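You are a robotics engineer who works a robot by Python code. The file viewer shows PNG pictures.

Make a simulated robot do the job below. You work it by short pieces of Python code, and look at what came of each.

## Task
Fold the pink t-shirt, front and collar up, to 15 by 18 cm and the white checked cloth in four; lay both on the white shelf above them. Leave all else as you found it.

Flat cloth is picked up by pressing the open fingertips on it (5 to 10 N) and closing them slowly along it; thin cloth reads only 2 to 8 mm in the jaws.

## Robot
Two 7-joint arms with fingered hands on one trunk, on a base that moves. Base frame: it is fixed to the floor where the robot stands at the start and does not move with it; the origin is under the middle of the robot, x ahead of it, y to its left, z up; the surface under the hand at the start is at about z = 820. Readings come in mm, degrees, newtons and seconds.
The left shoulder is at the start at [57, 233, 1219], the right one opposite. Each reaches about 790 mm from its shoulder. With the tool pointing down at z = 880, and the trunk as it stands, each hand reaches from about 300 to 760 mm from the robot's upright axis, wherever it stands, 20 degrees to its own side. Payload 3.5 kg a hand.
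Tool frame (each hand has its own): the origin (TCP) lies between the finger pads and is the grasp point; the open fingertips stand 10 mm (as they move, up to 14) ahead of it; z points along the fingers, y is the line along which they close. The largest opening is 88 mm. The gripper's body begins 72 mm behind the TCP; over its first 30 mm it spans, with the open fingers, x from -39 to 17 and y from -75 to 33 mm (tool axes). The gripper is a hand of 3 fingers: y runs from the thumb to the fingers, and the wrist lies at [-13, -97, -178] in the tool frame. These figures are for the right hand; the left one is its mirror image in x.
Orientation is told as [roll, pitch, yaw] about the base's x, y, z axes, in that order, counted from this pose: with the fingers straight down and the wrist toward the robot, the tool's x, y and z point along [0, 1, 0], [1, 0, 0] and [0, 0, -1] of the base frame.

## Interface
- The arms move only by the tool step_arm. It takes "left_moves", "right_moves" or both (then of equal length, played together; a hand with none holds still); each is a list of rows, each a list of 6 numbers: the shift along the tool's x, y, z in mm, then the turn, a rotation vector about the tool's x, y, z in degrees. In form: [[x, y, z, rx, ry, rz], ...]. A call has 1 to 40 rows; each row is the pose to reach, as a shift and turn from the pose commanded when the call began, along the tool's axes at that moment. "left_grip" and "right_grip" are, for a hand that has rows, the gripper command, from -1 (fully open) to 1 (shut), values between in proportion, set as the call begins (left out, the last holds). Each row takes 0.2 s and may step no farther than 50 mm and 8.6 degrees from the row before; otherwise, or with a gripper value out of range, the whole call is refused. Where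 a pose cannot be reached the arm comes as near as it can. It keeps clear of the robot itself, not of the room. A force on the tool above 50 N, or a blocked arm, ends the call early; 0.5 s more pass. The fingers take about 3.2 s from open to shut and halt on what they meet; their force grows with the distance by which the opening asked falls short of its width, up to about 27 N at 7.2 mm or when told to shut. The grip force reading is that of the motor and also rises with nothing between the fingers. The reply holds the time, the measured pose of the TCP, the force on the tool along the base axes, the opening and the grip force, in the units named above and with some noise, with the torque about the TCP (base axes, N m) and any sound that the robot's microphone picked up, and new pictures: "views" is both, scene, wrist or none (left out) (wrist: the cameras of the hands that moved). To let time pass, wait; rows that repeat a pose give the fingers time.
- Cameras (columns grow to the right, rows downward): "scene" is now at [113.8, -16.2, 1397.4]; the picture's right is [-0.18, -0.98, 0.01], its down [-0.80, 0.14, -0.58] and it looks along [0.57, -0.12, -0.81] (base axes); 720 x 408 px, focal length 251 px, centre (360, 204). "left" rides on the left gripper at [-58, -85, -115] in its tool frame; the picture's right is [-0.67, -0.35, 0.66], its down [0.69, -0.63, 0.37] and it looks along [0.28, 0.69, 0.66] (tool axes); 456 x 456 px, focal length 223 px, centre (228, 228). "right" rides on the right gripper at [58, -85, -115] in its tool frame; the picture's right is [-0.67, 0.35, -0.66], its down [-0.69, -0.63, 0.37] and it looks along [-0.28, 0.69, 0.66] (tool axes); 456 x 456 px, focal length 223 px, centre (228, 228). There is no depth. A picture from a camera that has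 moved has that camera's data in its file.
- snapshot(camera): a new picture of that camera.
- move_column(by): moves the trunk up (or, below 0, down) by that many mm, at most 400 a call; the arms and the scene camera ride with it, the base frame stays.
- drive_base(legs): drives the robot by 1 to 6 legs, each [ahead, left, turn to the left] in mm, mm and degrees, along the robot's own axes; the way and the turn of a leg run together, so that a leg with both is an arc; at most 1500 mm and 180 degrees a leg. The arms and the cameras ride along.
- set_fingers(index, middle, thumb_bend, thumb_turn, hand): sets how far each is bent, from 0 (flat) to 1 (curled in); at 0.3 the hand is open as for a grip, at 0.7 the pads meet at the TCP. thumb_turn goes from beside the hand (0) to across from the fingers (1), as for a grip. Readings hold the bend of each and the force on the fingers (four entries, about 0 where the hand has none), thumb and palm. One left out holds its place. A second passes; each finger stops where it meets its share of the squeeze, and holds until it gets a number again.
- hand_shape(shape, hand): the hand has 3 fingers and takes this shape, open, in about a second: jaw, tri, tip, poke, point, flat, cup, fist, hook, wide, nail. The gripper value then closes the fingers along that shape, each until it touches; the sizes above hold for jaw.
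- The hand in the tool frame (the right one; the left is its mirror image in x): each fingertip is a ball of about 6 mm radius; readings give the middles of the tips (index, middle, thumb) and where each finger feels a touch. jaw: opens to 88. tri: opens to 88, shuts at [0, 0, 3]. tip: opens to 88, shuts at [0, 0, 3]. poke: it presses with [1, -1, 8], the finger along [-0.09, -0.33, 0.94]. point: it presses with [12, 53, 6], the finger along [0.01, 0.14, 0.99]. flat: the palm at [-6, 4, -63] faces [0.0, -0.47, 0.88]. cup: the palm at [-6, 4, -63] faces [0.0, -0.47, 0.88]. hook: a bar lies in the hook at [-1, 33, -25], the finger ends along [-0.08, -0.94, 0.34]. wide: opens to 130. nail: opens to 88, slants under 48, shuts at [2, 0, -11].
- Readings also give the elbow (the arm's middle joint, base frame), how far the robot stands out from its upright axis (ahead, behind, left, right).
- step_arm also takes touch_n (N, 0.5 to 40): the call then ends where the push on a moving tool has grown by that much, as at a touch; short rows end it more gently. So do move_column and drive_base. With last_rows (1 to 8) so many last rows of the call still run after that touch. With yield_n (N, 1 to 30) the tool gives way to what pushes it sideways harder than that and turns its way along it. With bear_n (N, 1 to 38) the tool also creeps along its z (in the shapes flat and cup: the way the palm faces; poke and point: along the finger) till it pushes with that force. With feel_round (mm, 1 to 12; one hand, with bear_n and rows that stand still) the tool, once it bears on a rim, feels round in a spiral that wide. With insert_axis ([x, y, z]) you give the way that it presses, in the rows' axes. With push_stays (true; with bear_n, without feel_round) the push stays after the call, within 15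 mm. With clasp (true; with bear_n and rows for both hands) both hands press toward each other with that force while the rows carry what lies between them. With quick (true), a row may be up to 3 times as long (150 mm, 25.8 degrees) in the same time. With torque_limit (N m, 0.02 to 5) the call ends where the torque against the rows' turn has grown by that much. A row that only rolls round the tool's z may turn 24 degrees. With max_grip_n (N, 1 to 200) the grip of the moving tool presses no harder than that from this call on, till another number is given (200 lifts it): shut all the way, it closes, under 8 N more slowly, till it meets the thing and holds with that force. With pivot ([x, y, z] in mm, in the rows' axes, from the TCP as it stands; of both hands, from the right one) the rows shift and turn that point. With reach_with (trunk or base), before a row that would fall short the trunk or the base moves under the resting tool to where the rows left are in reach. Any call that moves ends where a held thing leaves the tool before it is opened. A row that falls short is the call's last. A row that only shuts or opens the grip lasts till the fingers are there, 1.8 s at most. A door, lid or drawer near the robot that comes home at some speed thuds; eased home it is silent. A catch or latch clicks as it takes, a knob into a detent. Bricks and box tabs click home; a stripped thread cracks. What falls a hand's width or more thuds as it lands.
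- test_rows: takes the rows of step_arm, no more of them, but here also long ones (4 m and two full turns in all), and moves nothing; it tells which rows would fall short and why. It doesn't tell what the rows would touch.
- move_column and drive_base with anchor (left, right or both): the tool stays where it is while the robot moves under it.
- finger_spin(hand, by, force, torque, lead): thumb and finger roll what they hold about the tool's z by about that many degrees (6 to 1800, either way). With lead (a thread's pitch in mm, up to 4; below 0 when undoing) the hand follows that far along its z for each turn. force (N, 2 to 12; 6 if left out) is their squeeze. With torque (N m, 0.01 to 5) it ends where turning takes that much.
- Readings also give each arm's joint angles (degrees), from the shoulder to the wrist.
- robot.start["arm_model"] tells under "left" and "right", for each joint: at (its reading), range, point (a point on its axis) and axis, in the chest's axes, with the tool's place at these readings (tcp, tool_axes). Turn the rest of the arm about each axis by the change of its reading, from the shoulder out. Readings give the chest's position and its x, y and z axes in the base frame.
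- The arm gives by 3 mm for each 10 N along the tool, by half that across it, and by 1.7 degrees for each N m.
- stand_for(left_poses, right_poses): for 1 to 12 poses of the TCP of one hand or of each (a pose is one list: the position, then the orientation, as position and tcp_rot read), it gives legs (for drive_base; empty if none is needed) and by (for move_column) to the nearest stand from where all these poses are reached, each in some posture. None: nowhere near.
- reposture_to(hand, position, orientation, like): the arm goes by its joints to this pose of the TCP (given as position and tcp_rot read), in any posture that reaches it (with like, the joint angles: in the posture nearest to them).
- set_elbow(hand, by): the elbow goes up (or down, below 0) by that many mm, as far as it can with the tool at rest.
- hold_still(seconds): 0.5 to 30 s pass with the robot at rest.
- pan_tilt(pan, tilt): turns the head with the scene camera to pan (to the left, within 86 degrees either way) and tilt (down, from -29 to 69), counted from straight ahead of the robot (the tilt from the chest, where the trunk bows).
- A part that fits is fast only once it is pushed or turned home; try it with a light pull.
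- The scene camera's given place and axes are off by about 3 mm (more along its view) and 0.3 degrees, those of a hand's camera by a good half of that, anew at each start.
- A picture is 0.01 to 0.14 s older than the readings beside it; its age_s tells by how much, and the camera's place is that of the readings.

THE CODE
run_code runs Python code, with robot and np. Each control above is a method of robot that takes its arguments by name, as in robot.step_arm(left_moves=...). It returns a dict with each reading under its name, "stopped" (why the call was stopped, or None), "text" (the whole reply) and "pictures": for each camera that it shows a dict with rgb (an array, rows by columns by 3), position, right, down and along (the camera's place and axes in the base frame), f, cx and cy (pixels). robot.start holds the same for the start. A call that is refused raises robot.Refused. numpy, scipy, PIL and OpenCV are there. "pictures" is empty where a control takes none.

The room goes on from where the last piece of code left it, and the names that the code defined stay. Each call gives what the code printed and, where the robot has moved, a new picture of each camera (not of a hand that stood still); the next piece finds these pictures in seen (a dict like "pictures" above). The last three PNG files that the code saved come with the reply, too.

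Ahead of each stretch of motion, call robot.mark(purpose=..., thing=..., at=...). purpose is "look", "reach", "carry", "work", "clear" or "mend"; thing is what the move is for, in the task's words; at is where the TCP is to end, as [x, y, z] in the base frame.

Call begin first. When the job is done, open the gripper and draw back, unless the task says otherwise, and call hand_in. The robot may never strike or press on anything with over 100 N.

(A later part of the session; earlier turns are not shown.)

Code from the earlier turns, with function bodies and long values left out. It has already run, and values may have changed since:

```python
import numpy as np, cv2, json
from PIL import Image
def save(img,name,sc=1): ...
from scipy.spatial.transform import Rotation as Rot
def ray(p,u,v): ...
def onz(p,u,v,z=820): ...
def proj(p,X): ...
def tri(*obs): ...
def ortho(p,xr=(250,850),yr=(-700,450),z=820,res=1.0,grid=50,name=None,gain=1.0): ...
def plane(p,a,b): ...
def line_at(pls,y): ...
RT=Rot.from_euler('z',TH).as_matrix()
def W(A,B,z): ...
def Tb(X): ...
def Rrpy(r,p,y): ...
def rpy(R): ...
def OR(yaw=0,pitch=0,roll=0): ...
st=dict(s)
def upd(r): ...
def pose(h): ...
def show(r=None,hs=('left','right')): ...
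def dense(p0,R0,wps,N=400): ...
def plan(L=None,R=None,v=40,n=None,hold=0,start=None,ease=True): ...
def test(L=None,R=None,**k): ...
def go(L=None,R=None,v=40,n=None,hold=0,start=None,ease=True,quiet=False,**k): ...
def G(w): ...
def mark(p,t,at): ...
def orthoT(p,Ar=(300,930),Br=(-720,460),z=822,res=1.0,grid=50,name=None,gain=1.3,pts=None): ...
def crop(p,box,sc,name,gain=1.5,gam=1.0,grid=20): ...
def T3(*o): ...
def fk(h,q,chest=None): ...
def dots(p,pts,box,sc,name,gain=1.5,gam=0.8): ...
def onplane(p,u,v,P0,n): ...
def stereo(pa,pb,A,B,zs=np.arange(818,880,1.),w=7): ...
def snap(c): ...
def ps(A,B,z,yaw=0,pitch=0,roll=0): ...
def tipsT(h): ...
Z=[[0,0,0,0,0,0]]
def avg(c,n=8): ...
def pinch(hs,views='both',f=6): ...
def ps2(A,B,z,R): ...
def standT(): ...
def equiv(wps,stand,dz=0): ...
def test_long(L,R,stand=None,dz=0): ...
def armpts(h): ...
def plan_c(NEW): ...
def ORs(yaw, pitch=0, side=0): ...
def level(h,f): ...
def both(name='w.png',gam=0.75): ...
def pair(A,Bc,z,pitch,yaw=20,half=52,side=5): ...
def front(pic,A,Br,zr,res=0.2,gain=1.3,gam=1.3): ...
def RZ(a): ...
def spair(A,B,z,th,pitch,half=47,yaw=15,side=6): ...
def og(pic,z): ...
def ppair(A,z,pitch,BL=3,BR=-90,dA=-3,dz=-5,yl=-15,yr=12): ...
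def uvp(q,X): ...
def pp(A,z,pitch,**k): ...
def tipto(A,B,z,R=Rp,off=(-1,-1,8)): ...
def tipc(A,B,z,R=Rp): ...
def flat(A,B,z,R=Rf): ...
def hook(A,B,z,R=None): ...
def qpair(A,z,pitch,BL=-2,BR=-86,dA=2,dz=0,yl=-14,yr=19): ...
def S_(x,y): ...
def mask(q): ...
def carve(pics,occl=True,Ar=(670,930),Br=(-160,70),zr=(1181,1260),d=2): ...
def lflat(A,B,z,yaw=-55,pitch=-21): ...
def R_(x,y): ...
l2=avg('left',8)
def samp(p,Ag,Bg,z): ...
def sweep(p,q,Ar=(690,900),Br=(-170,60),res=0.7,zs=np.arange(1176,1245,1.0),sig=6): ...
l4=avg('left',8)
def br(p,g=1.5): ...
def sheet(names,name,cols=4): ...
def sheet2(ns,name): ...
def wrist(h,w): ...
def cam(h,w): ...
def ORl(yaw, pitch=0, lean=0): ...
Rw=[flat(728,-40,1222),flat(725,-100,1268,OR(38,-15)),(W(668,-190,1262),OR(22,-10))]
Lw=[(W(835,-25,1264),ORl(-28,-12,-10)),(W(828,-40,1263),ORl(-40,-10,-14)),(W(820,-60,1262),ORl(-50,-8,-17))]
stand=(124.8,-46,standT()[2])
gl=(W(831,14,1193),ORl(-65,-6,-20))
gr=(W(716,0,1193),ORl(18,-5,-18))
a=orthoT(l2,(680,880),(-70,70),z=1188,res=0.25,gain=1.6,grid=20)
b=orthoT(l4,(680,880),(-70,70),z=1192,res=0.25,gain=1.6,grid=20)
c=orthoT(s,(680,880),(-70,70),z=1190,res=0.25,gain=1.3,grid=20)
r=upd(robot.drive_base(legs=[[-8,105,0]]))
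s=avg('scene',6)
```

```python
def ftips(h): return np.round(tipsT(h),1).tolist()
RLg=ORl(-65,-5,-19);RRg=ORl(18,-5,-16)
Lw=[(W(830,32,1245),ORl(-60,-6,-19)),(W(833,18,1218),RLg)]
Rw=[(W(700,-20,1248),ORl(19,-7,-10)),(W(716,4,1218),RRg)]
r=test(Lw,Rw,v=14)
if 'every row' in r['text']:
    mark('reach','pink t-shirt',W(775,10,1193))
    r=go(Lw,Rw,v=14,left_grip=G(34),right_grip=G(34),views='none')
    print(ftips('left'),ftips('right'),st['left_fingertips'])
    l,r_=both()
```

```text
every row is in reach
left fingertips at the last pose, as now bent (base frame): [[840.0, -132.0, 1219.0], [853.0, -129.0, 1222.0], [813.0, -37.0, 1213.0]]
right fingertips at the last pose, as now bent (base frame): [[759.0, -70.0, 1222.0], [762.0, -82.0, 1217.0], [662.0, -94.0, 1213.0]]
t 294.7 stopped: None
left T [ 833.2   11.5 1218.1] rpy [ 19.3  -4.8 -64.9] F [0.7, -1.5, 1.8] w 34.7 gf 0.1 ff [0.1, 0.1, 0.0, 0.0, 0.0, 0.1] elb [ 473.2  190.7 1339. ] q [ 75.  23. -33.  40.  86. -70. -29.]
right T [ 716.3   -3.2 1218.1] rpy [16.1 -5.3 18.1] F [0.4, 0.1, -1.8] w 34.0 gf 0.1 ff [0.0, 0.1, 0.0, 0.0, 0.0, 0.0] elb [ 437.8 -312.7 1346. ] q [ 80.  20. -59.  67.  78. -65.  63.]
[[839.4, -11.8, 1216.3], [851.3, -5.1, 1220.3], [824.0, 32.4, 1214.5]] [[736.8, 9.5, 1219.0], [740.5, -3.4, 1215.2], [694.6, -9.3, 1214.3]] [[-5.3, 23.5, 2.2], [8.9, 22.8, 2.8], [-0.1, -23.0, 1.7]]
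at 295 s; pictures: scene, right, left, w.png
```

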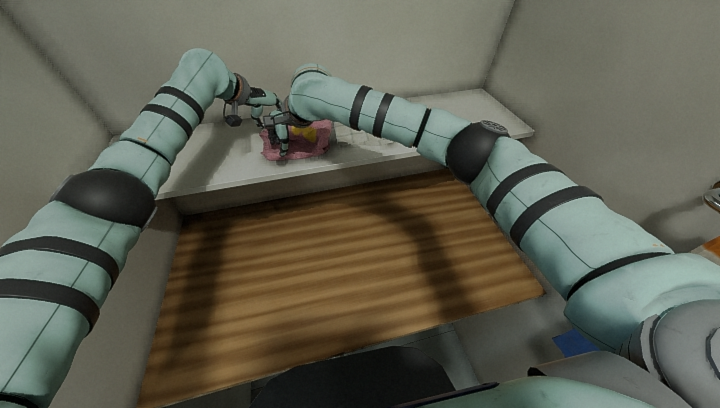

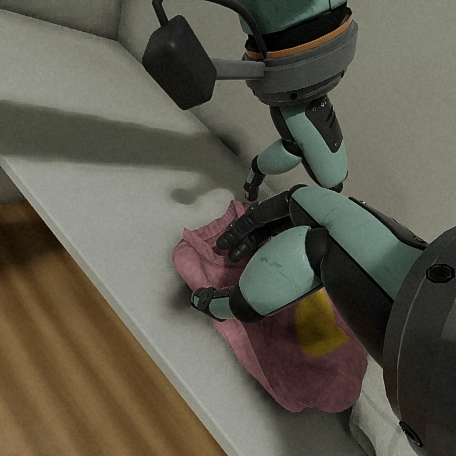

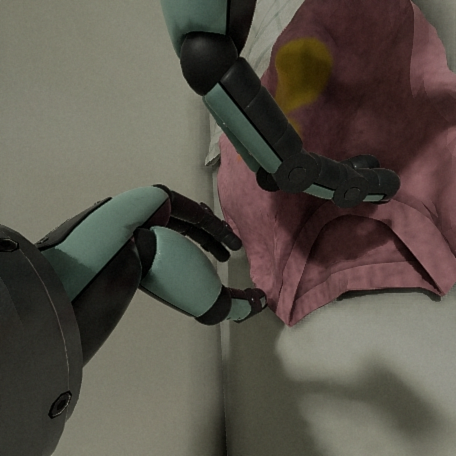

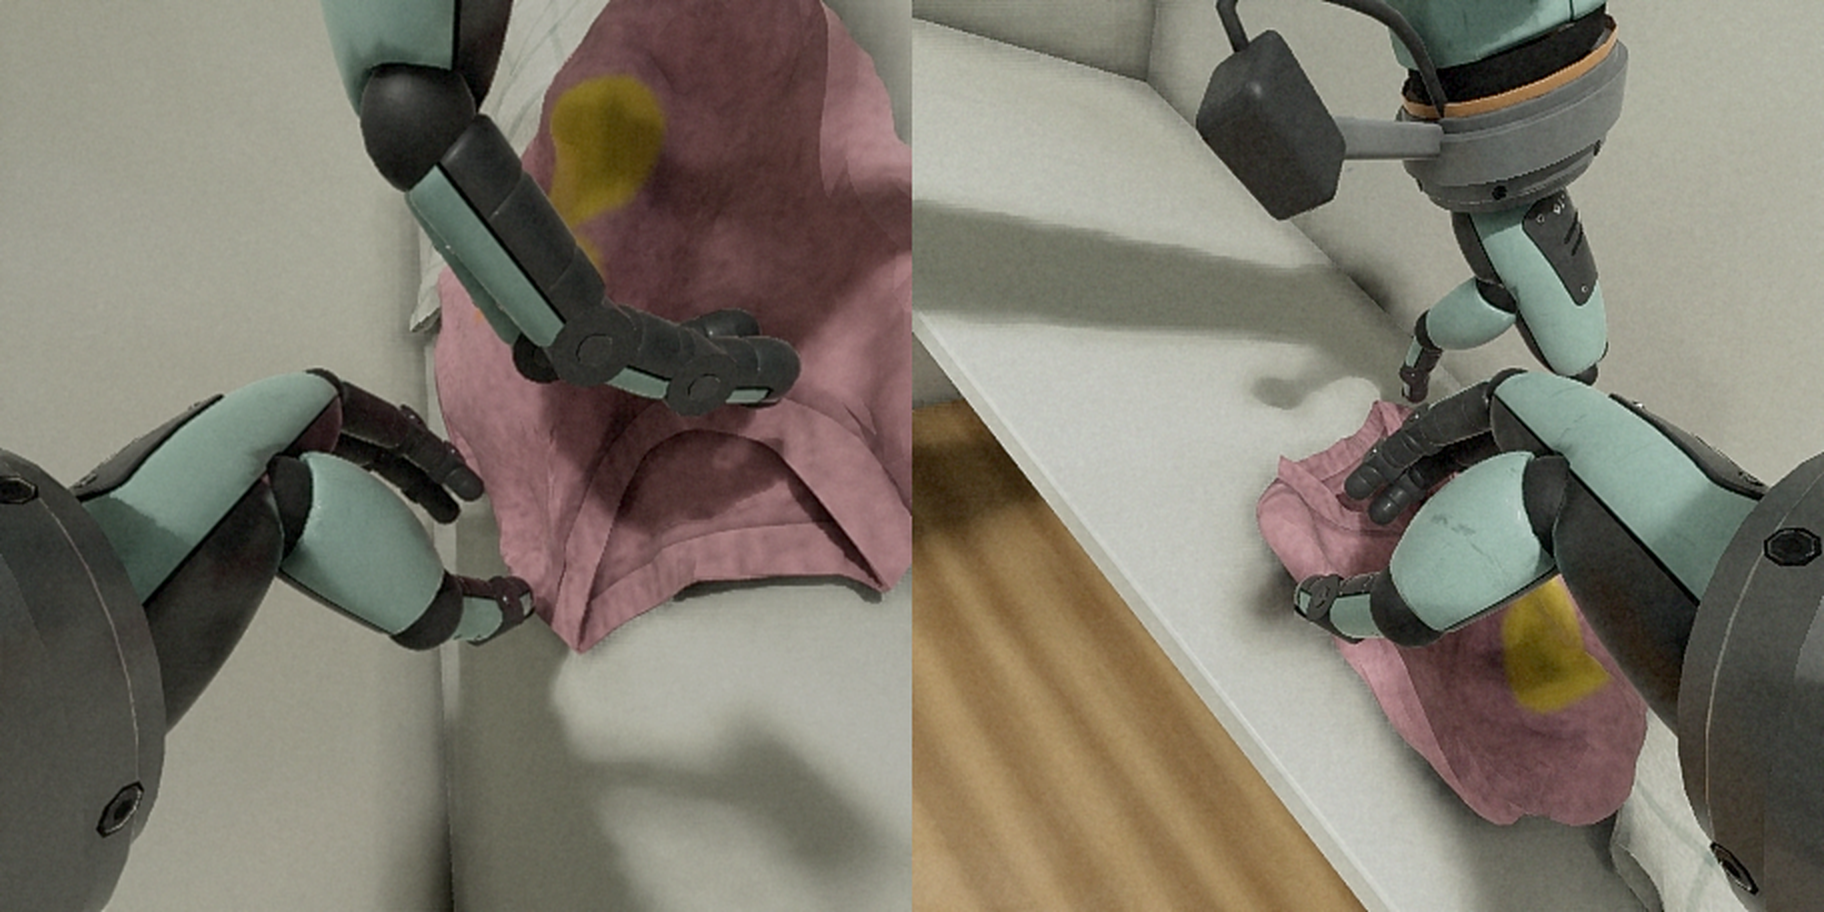

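```python
RLg=ORl(-65,-3,-19);RRg=ORl(18,-4,-15)
r=go([(W(835,16,1205),RLg),(W(836,16,1191),RLg)],[(W(715,4,1205),RRg),(W(715,5,1191),RRg)],v=12,views='none')
print(ftips('left'),ftips('right'))
mark('work','pink t-shirt',W(775,10,1190))
r=upd(robot.step_arm(left_moves=Z*2,right_moves=Z*2,bear_n=6,views='none'));show(r)
print(ftips('left'),ftips('right'))
r=upd(robot.step_arm(left_moves=Z*2,right_moves=Z*2,bear_n=6,left_grip=1,right_grip=1,views='none'));show(r)
for h in('left','right'): print(h,st[h+'_fingertips'],ftips(h))
l,r_=both()
```

```text
t 296.0 stopped: None
left T [ 835.3   15.7 1192.7] rpy [ 18.7  -3.1 -65.4] F [1.7, 0.1, 5.5] w 35.2 gf 0.1 ff [0.0, 0.0, 0.0, 0.0, 0.1, 0.1] elb [ 472.7  177.5 1339. ] q [ 76.  20. -32.  32.  86. -68. -35.]
right T [ 714.3    5.5 1192.9] rpy [15.5 -3.9 17.7] F [0.9, 0.2, 2.8] w 34.3 gf 0.0 ff [0.0, 0.1, 0.0, 0.0, 0.0, 0.1] elb [ 437.3 -299.7 1336. ] q [ 78.  17. -61.  64.  77. -64.  63.]
[[841.5, -6.8, 1190.6], [853.3, -1.1, 1194.1], [826.2, 36.7, 1189.8]] [[734.9, 18.1, 1193.2], [738.5, 5.1, 1189.5], [692.5, -0.5, 1189.6]]
t 296.9 stopped: None
left T [ 835.1   15.6 1193.3] rpy [ 18.7  -3.2 -65.4] F [1.2, 0.3, 6.4] w 31.5 gf 0.1 ff [0.0, 0.0, 0.1, 0.0, 0.0, 0.0] elb [ 472.7  177.5 1339. ] q [ 76.  20. -32.  32.  86. -68. -35.]
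right T [ 714.1    6.  1192.2] rpy [15.4 -4.1 17.7] F [0.9, 0.3, 5.2] w 35.0 gf 0.1 ff [0.0, 0.1, 0.0, 0.1, 0.1, 0.0] elb [ 436.2 -298.8 1336. ] q [ 78.  17. -61.  64.  76. -64.  63.]
[[841.6, -6.8, 1189.2], [853.1, -1.2, 1194.8], [826.2, 37.8, 1189.5]] [[734.7, 18.5, 1192.5], [738.3, 5.6, 1188.9], [692.3, -0.0, 1188.8]]
t 299.5 stopped: None
left T [ 835.6   15.8 1193.1] rpy [ 18.7  -3.1 -65.3] F [-0.5, 1.4, 5.6] w 0.0 gf 27.0 ff [0.1, 0.0, 0.0, 0.0, 0.0, 0.0] elb [ 473.   175.5 1341. ] q [ 76.  20. -32.  31.  86. -68. -36.]
right T [ 714.5    5.9 1191.5] rpy [15.5 -4.  17.7] F [2.0, 0.5, 5.5] w 0.0 gf 27.0 ff [0.0, 0.0, 0.0, 0.1, 0.0, 0.0] elb [ 436.2 -298.8 1335. ] q [ 78.  17. -61.  64.  77. -64.  63.]
left [[-5.0, 6.0, 4.0], [9.8, 1.3, 3.8], [0.0, -7.3, 3.1]] [[835.1, 8.7, 1188.0], [845.7, 19.0, 1192.7], [833.5, 22.7, 1189.8]]
right [[4.9, 5.8, 5.2], [-9.5, 12.2, 0.9], [-2.3, -4.5, 2.8]] [[718.4, 13.5, 1188.2], [729.0, 1.1, 1189.0], [710.9, 3.2, 1187.9]]
at 300 s; pictures: scene, right, left, w.png
```

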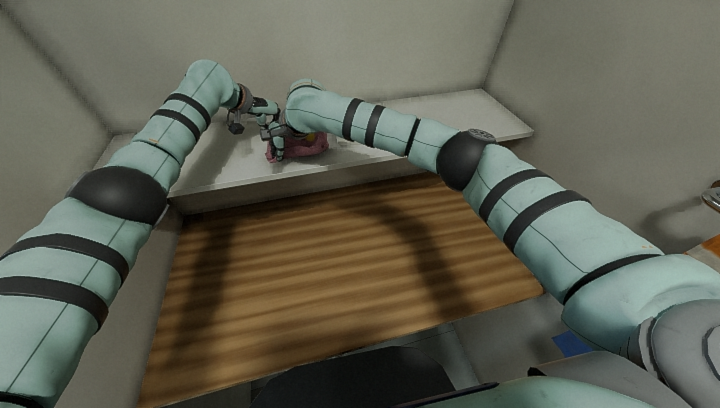

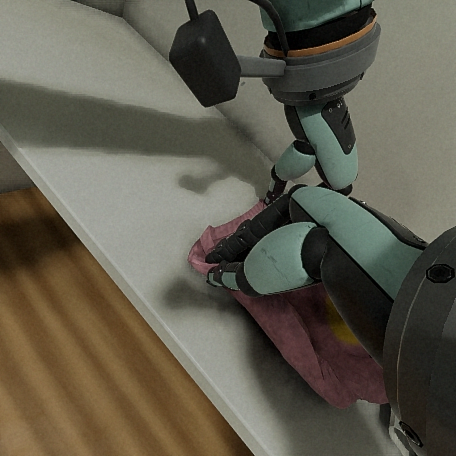

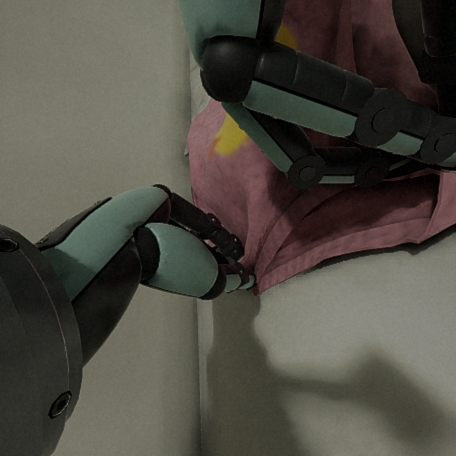

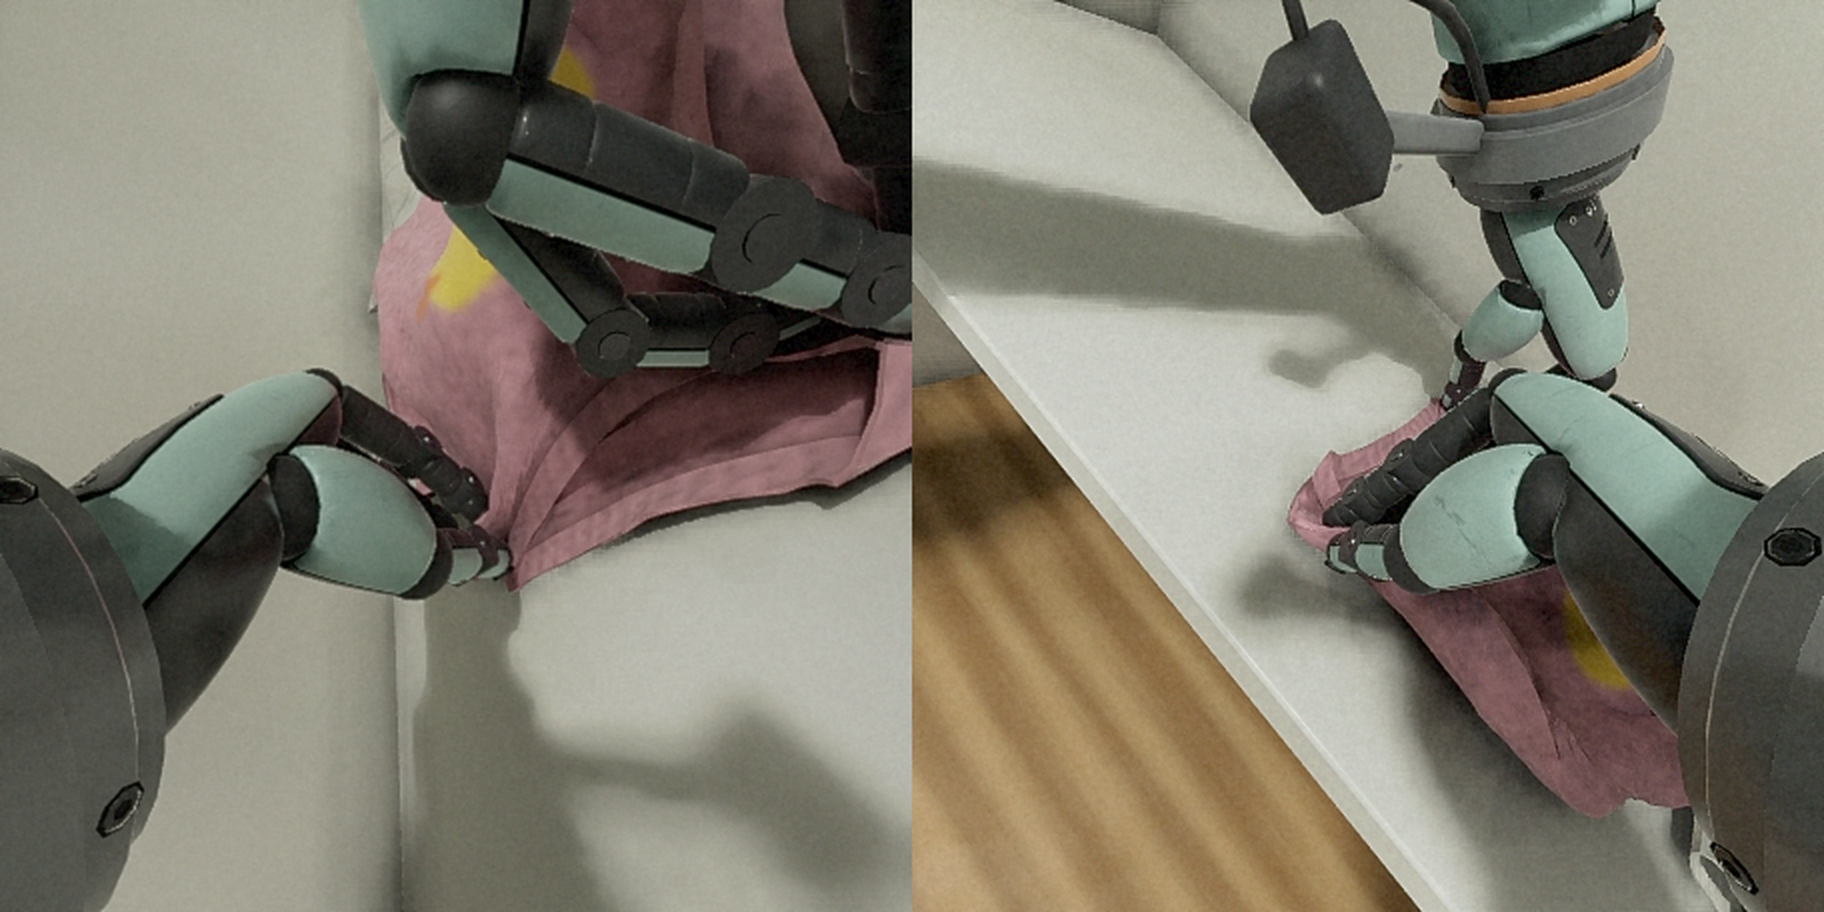

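```python
def mp(A,B,z,phi,h,RL,RR,dz=0):
    d=np.array([np.cos(np.radians(phi)),np.sin(np.radians(phi))])*h
    return (W(A+d[0],B+d[1],z+dz),RL),(W(A-d[0],B-d[1],z),RR)
w1=[mp(772,8,1225,8,60,ORl(-63,-5,-18),ORl(19,-5,-14)),mp(760,-2,1285,20,60,ORl(-54,-9,-14),ORl(22,-7,-10))]
w2=[mp(715,-18,1365,48,60,ORl(-34,-14,-6),ORl(30,-12,-4)),mp(625,-40,1405,78,61,ORl(-12,-16,0),ORl(38,-16,0)),mp(545,-45,1385,90,62,ORl(0,-16,0),ORl(42,-16,0))]
r=test([w[0] for w in w1+w2],[w[1] for w in w1+w2],v=22)
if 'every row' in r['text']:
    mark('mend','pink t-shirt',W(760,-2,1285))
    r=go([w[0] for w in w1],[w[1] for w in w1],v=18,views='none')
    for h in('left','right'): print(h,st[h+'_fingertips'])
    l,r_=both()
```

```text
every row is in reach
left fingertips at the last pose, as now bent (base frame): [[549.0, -53.0, 1381.0], [547.0, -38.0, 1379.0], [537.0, -46.0, 1377.0]]
right fingertips at the last pose, as now bent (base frame): [[533.0, -159.0, 1380.0], [545.0, -168.0, 1385.0], [528.0, -171.0, 1379.0]]
t 305.2 stopped: None
left T [ 816.    18.5 1282.8] rpy [ 14.1  -9.  -54. ] F [0.6, 0.4, 1.1] w 0.0 gf 26.7 ff [0.1, 0.0, 0.0, 0.0, 0.0, 0.0] elb [ 472.5  222.8 1349. ] q [ 75.  29. -32.  54.  84. -76.  -4.]
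right T [ 703.3  -21.6 1283. ] rpy [ 9.8 -6.7 22.1] F [0.2, -0.1, -1.3] w 0.0 gf 27.3 ff [0.0, 0.0, 0.0, 0.0, 0.1, 0.0] elb [ 438.8 -329.7 1383. ] q [ 85.  25. -58.  74.  84. -74.  63.]
left [[-5.2, 6.1, 3.4], [9.6, 0.9, 4.0], [-1.6, -6.0, 3.2]]
right [[4.9, 5.1, 3.9], [-9.2, 11.0, 2.1], [-3.2, -2.6, 2.1]]
at 305 s; pictures: scene, right, left, w.png
```

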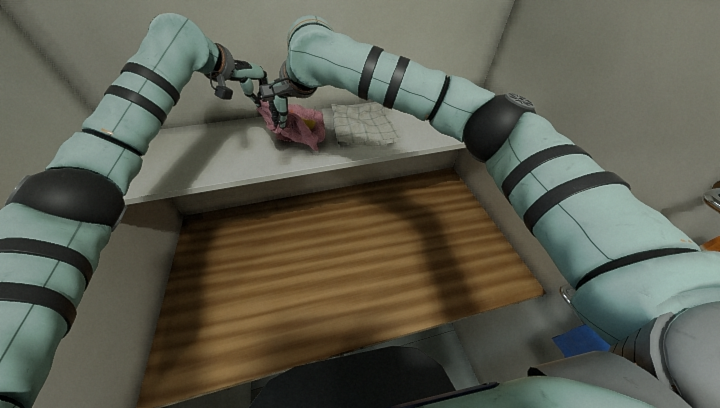

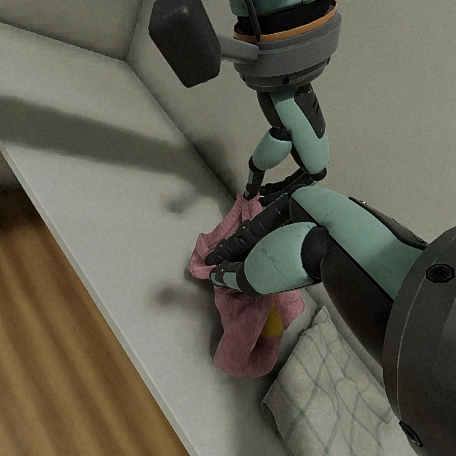

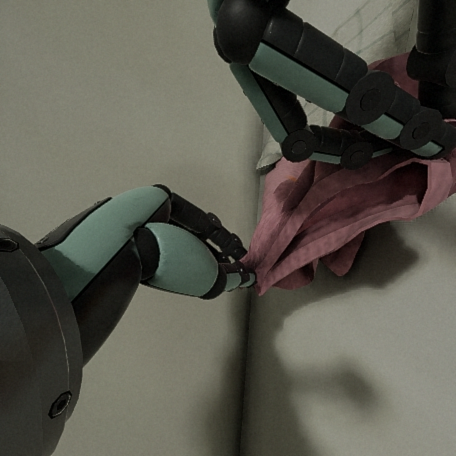

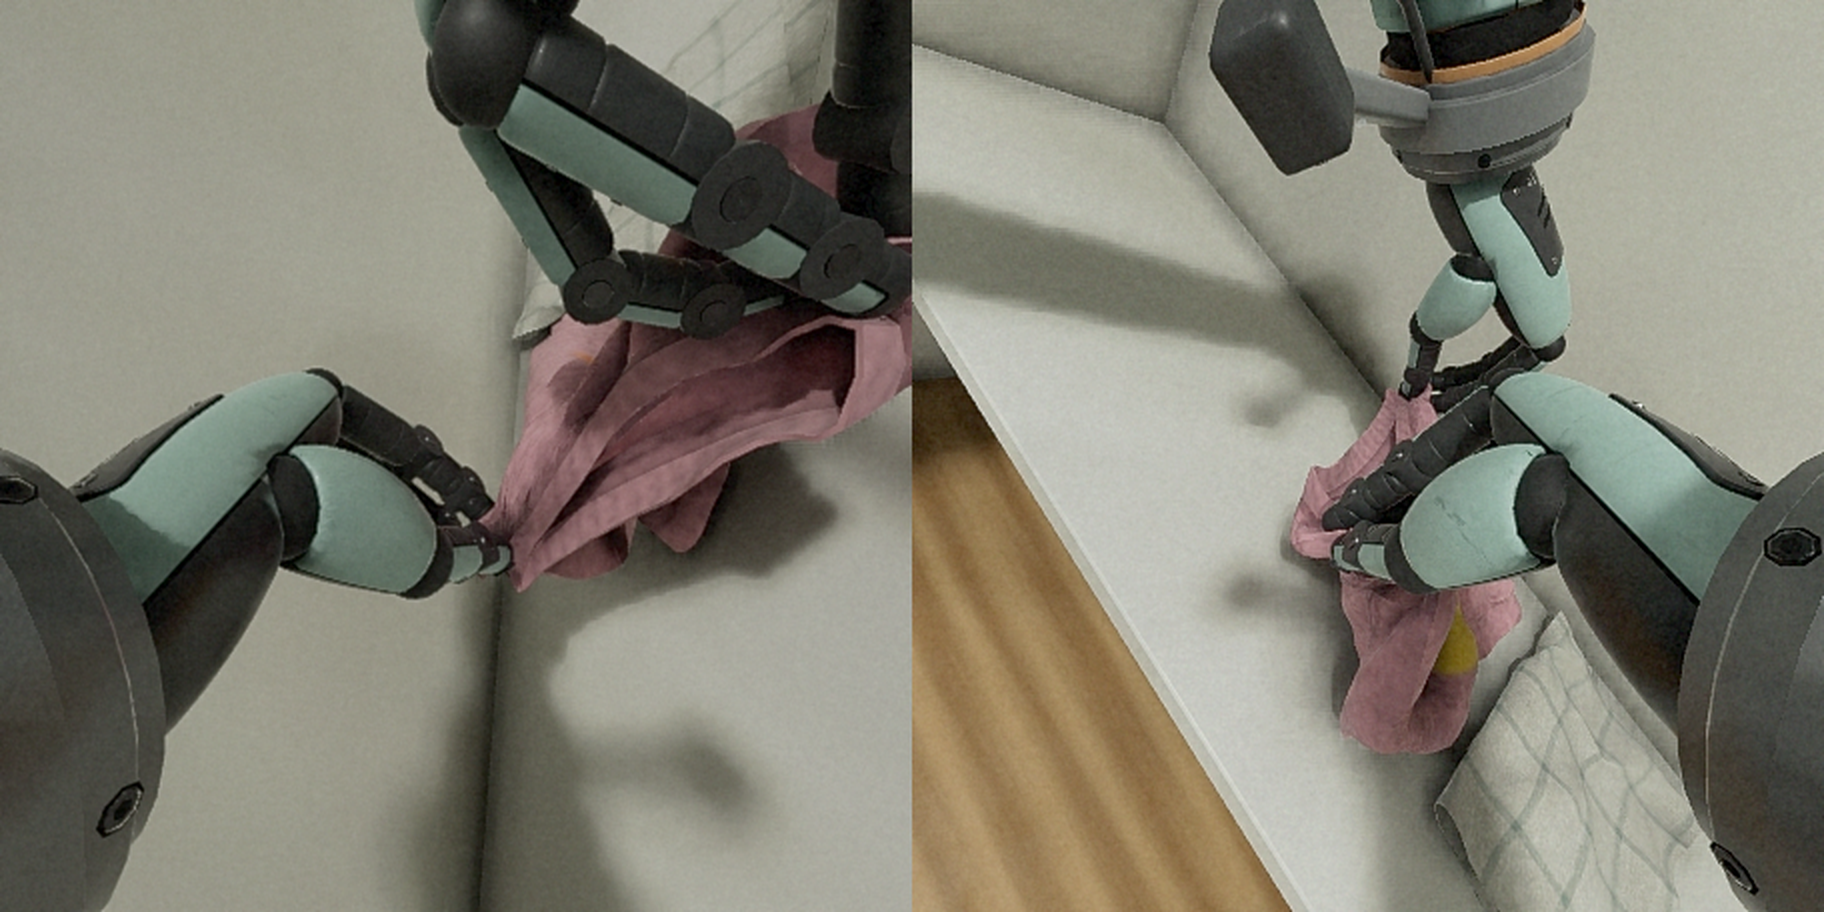

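```python
w2=[mp(715,-14,1365,48,59,ORl(-34,-14,-6),ORl(30,-12,-4)),mp(625,-38,1400,78,59,ORl(-12,-16,0),ORl(38,-16,0)),mp(555,-45,1370,90,59,ORl(-2,-16,0),ORl(42,-16,0))]
mark('mend','pink t-shirt',W(555,-45,1370))
r=go([w[0] for w in w2],[w[1] for w in w2],v=24,views='none')
for h in('left','right'): print(h,st[h+'_fingertips'])
s=avg('scene',6);l,r_=both();SH30=(l,r_,s)
Image.fromarray(front(s,555,(-220,130),(980,1450),0.5,1.4,0.9)).save('f.png')
```

```text
t 308.6 stopped: None
left T [ 555.    13.2 1369.8] rpy [  0.3 -15.9  -2. ] F [0.5, -0.9, 1.6] w 0.0 gf 27.1 ff [0.0, 0.0, 0.0, 0.1, 0.0, 0.0] elb [ 439.2  310.5 1462. ] q [  92.   54.  -56.  129.  105. -129.  135.]
right T [ 554.5 -104.3 1369.5] rpy [  0.1 -16.2  42.1] F [-0.5, 2.0, -1.3] w 0.0 gf 27.0 ff [0.1, 0.0, 0.0, 0.1, 0.1, 0.0] elb [ 380.2 -467.4 1414. ] q [ 80.  54. -47. 119.  94. -79.  62.]
left [[-5.2, 6.1, 3.4], [9.1, 0.4, 4.2], [-1.6, -6.0, 3.2]]
right [[4.3, -2.9, 1.1], [-8.8, 14.6, 3.1], [-5.4, 1.6, -0.3]]
at 309 s; pictures: scene, right, left, w.png, f.png
```

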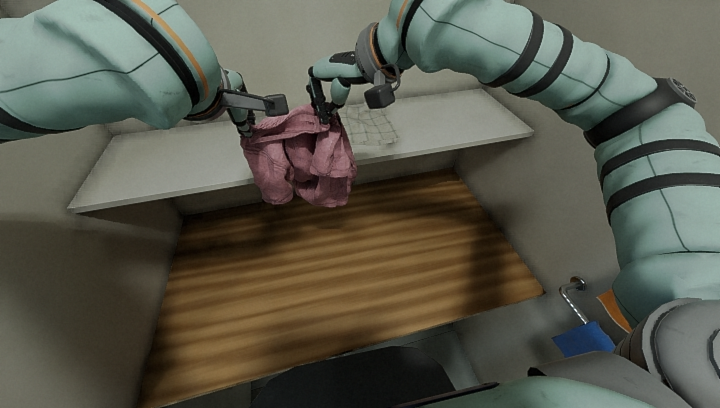

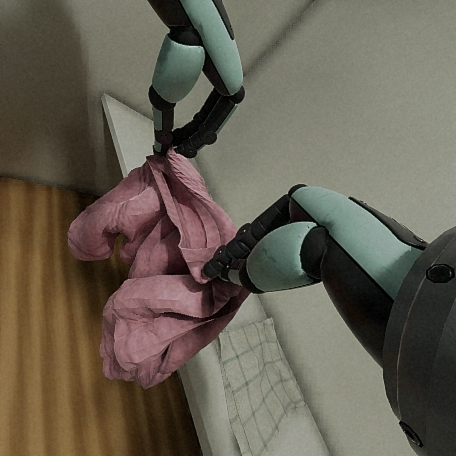

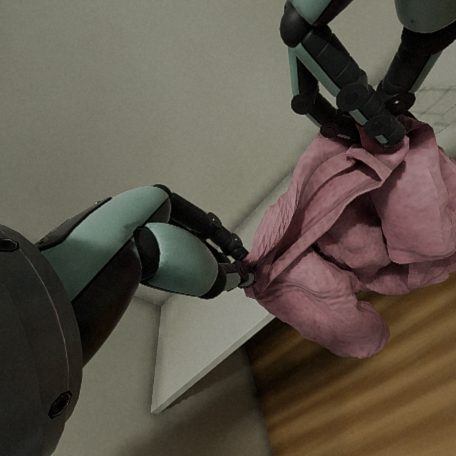

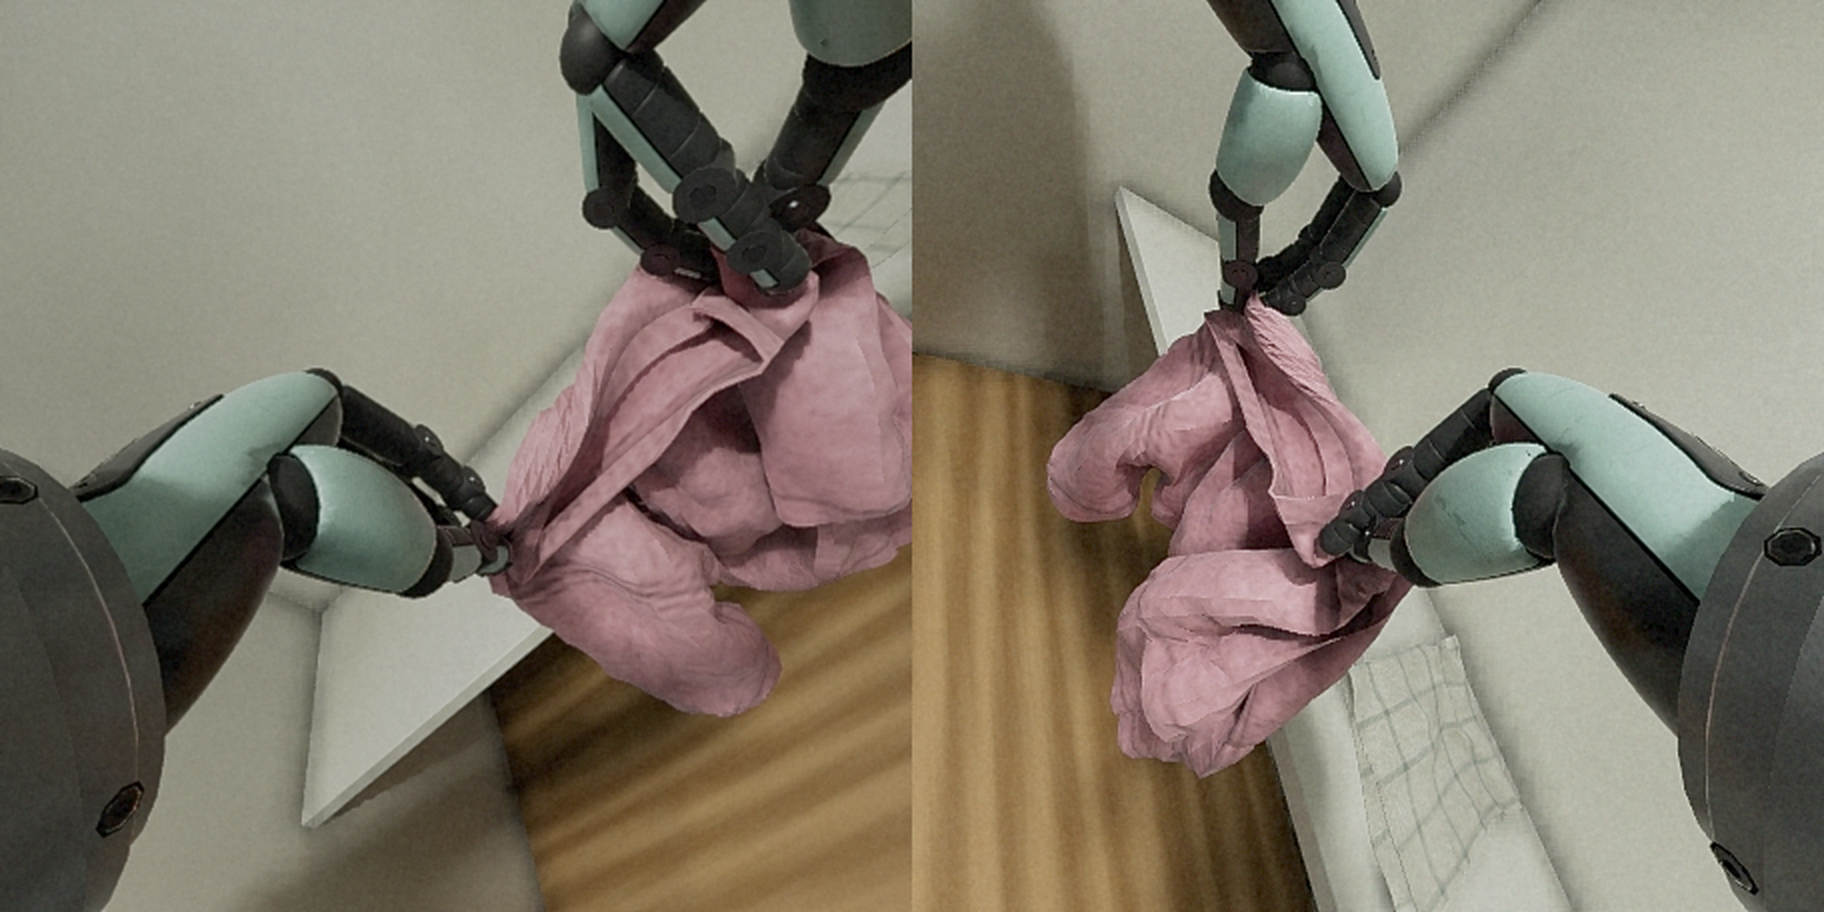

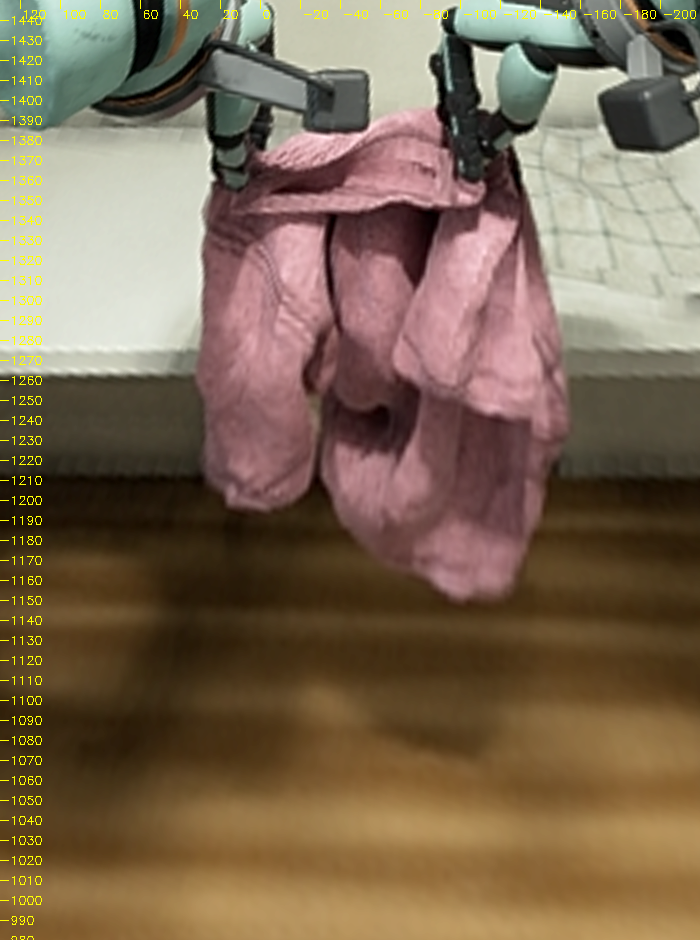

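```python
print('bottom',T3((s,338,208),(r_,146,387)))
print('left sleeve end',T3((s,275,205),(r_,85,259),(l,365,357)))
for A in (560,600,640,668): 
    o,d=ray(s,338,208);o=Tb(o);d=Tb(d);print(A,np.round(o+d*(A-o[0])/d[0]))
a=crop(s,(220,90,420,230),5,None,gain=1.5)
b=crop(r_,(50,120,330,456),700/336,None,gain=1.7)
Image.fromarray(np.hstack([a,b[:700]])).save('c.png')
```

```text
bottom (array([ 825.6, -169.7,  824.8]), [25.5, 25.5])
left sleeve end (array([ 559.1,   12. , 1182.4]), [7.7, 12.2, 12.8])
560 [ 560. -112. 1143.]
600 [ 600. -117. 1095.]
640 [ 640. -122. 1047.]
668 [ 668. -125. 1014.]
at 309 s; pictures: c.png
```

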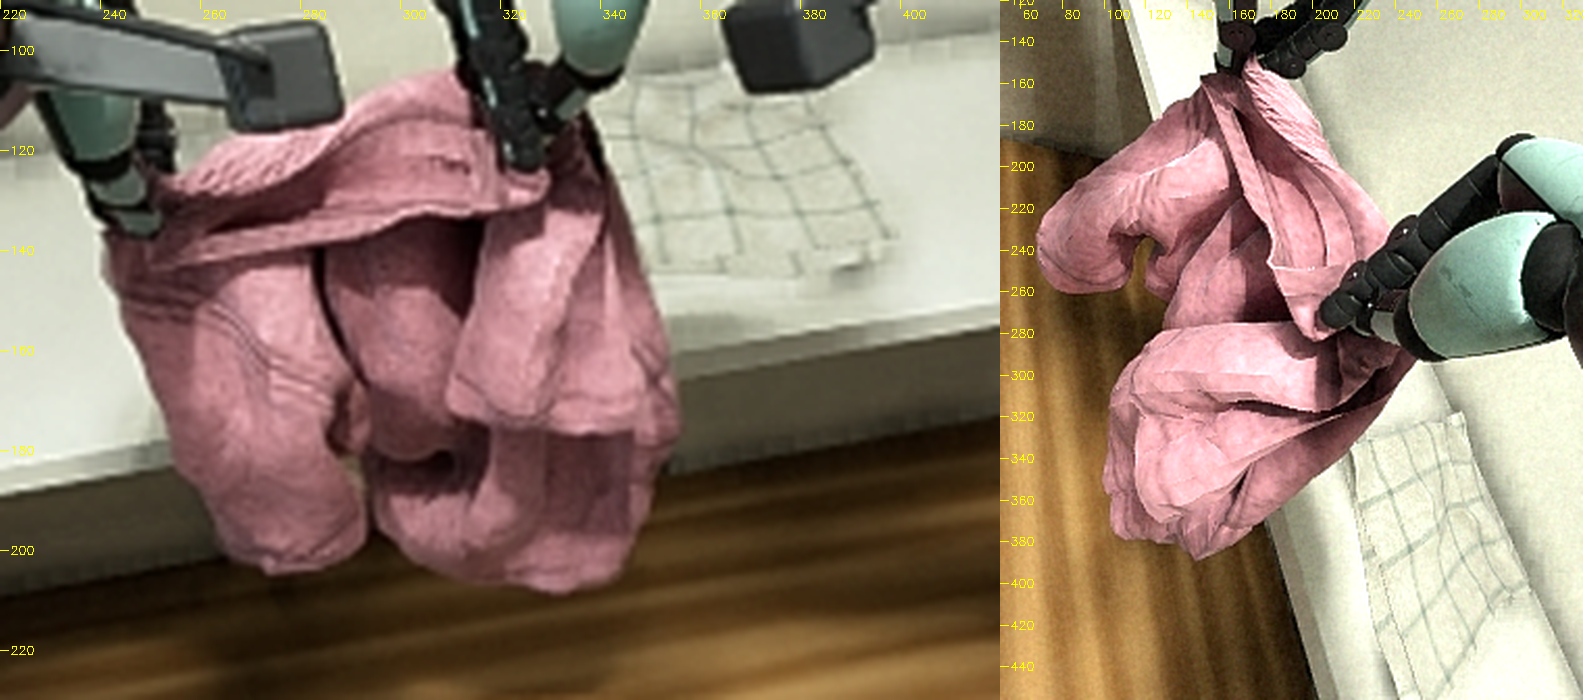

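```python
s=avg('scene',8);l=avg('left',6);r_=avg('right',6)
a=crop(s,(220,90,420,290),4,None,gain=1.5)
b=crop(r_,(30,120,330,456),800/336,None,gain=1.6,gam=0.85)
Image.fromarray(np.hstack([a,b[:800]])).save('c.png')
crop(l,(200,100,456,400),3.5,'l.png',gain=1.7,gam=0.85);
print(np.round(Tb(np.array(l['position']))),np.round(Tb(np.array(r_['position']))),np.round(Tb(np.array(s['position']))))
```

```text
[ 439.  -42. 1457.] [ 432. -138. 1457.] [ 196.  -69. 1580.]
at 310 s; pictures: c.png, l.png
```

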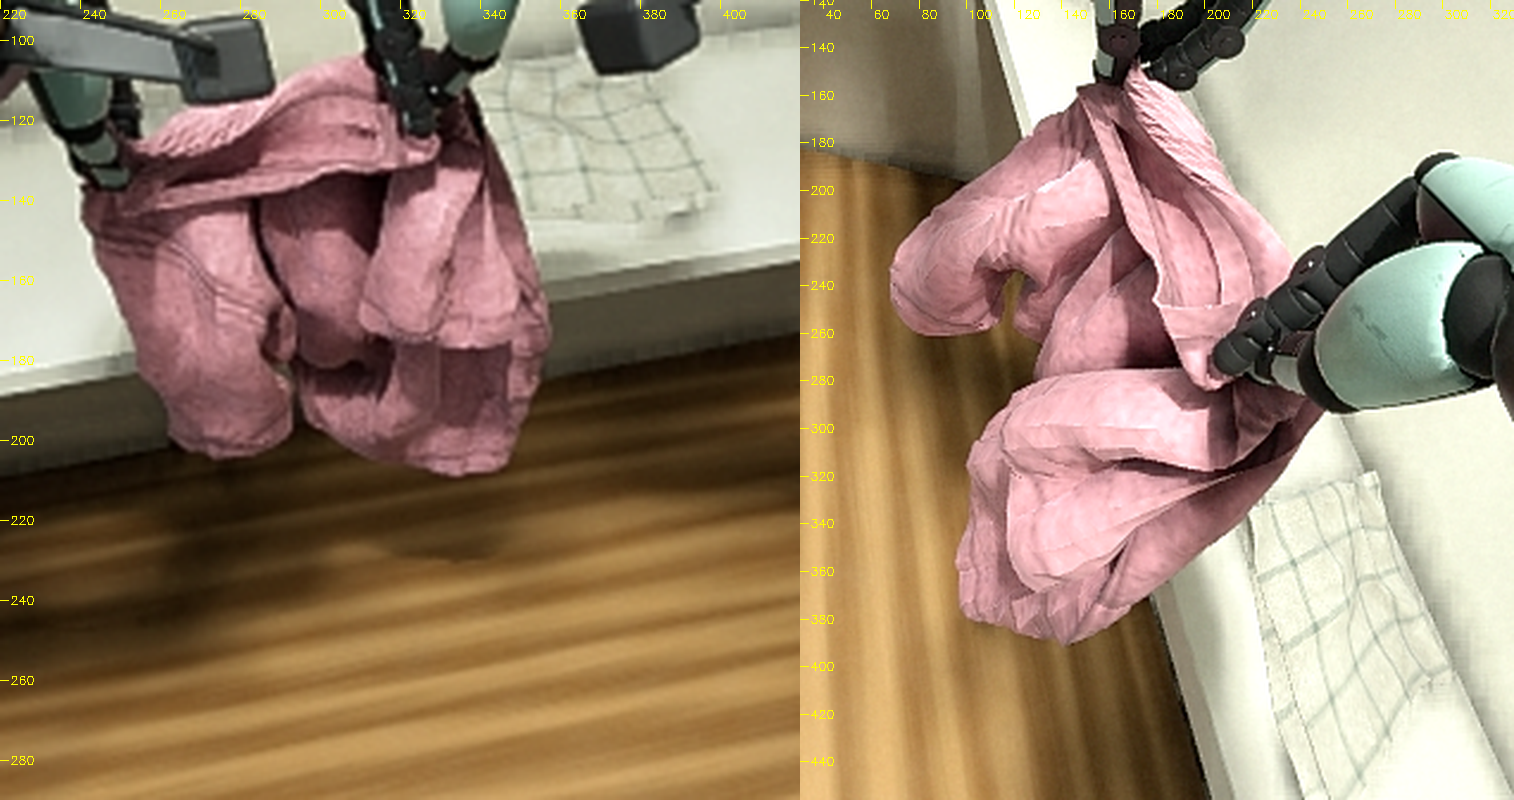

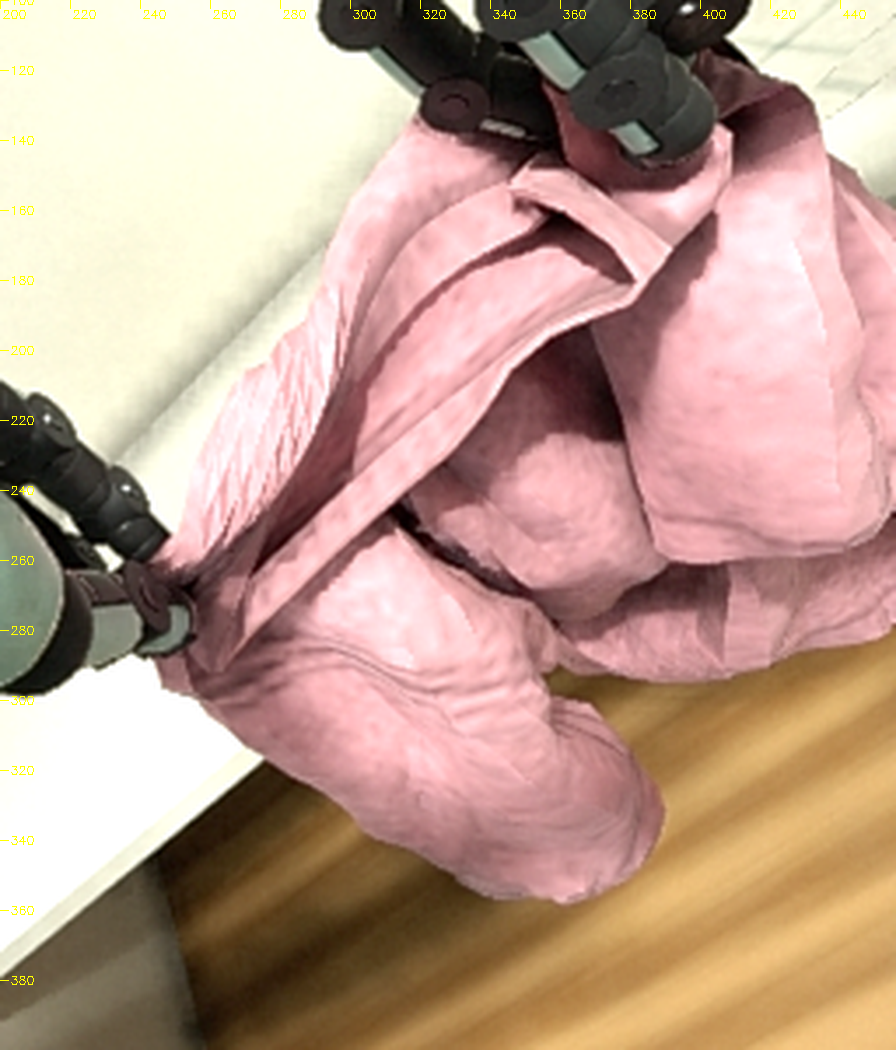

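```python
def pinkmask(p):
    im=cv2.GaussianBlur(p['rgb'],(3,3),0).astype(float);R_,G__,B_=im[...,0],im[...,1],im[...,2]
    pink=(R_>1.2*G__)&(B_>0.85*G__)&(R_>25)
    yel=(B_<0.35*G__)&(G__>0.72*R_)&(R_>60)
    hand=((im.max(-1)<42)|((G__>1.12*R_)))
    return pink|yel,hand
def projT(p,X):
    d=X@RT.T-np.array(p['position']);z=d@np.array(p['along'])
    return p['cx']+p['f']*(d@np.array(p['right']))/z,p['cy']+p['f']*(d@np.array(p['down']))/z,z
def carve(ps,Ar,Br,zr,res=5):
    g=np.stack(np.meshgrid(np.arange(*Ar,res),np.arange(*Br,res),np.arange(*zr,res),indexing='ij'),-1).astype(float)
    ok=np.ones(g.shape[:3],bool)
    for p in ps:
        m,h=pinkmask(p);m=cv2.dilate((m|h).astype(np.uint8),np.ones((3,3)))>0
        u,v,z=projT(p,g);ins=(u>=0)&(v>=0)&(u<m.shape[1]-1)&(v<m.shape[0]-1)&(z>0)
        ok&=~ins|m[np.clip(v,0,m.shape[0]-1).astype(int),np.clip(u,0,m.shape[1]-1).astype(int)]
    return g,ok
g,ok=carve([s,l,r_],(480,800),(-220,120),(950,1400))
a=ok.any(1).T[::-1];b=ok.any(0).T[::-1,::-1]
im=np.hstack([a,np.ones((a.shape[0],1)),b]).astype(np.uint8)*200
im=cv2.resize(im,None,fx=7,fy=7,interpolation=cv2.INTER_NEAREST)
for z in range(1000,1400,50): cv2.putText(im,str(z),(0,int((1400-z)/5*7)),0,0.4,255,1)
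for A in range(500,800,50): cv2.putText(im,'|'+str(A),(int((A-480)/5*7),620),0,0.4,255,1)
Image.fromarray(im).save('h.png')
```

```text
at 310 s; pictures: h.png
```

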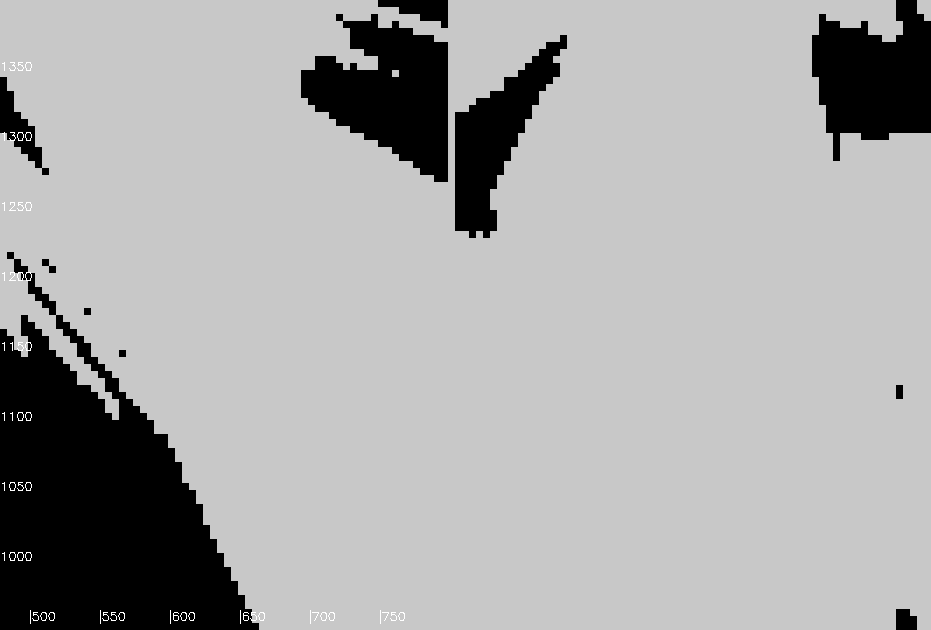

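```python
def pinkmask(p):
    im=cv2.GaussianBlur(p['rgb'],(3,3),0).astype(float);R_,G__,B_=im[...,0],im[...,1],im[...,2]
    pink=(R_>1.2*G__)&(B_>0.88*G__)&(R_>35)
    pink=cv2.morphologyEx(pink.astype(np.uint8),cv2.MORPH_OPEN,np.ones((3,3)))
    pink=cv2.morphologyEx(pink,cv2.MORPH_CLOSE,np.ones((5,5)))>0
    hand=cv2.morphologyEx((G__>1.12*R_).astype(np.uint8),cv2.MORPH_CLOSE,np.ones((25,25)))>0
    return pink,hand
g,ok=carve([s,l,r_],(480,800),(-220,120),(950,1400))
a=ok.any(1).T[::-1];b=ok.any(0).T[::-1,::-1]
im=np.hstack([a,np.ones((a.shape[0],1)),b]).astype(np.uint8)*150
im=cv2.resize(im,None,fx=7,fy=7,interpolation=cv2.INTER_NEAREST)
for z in range(1000,1400,50): cv2.putText(im,str(z),(0,int((1400-z)/5*7)),0,0.4,255,1)
for A in range(500,800,50): cv2.putText(im,'|'+str(A),(int((A-480)/5*7),620),0,0.4,255,1)
Image.fromarray(im).save('h.png')
print('sleeve corner',T3((s,310,169),(l,387,259),(r_,113,297)))
for X in ([570,-100,1035],[600,-100,1035],[600,-100,1090],[670,-80,1180]): print(X,[np.round(projT(p,np.array(X,float))[:2]) for p in (s,l,r_)])
```

```text
sleeve corner (array([ 555. ,  -69.3, 1265.1]), [6.8, 8.5, 14.4])
[570, -100, 1035] [array([335., 233.]), array([480., 319.]), array([ 55., 372.])]
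[600, -100, 1035] [array([333., 224.]), array([456., 301.]), array([ 79., 363.])]
[600, -100, 1090] [array([331., 211.]), array([444., 285.]), array([ 96., 353.])]
[670, -80, 1180] [array([315., 167.]), array([361., 233.]), array([169., 305.])]
at 310 s; pictures: h.png
```

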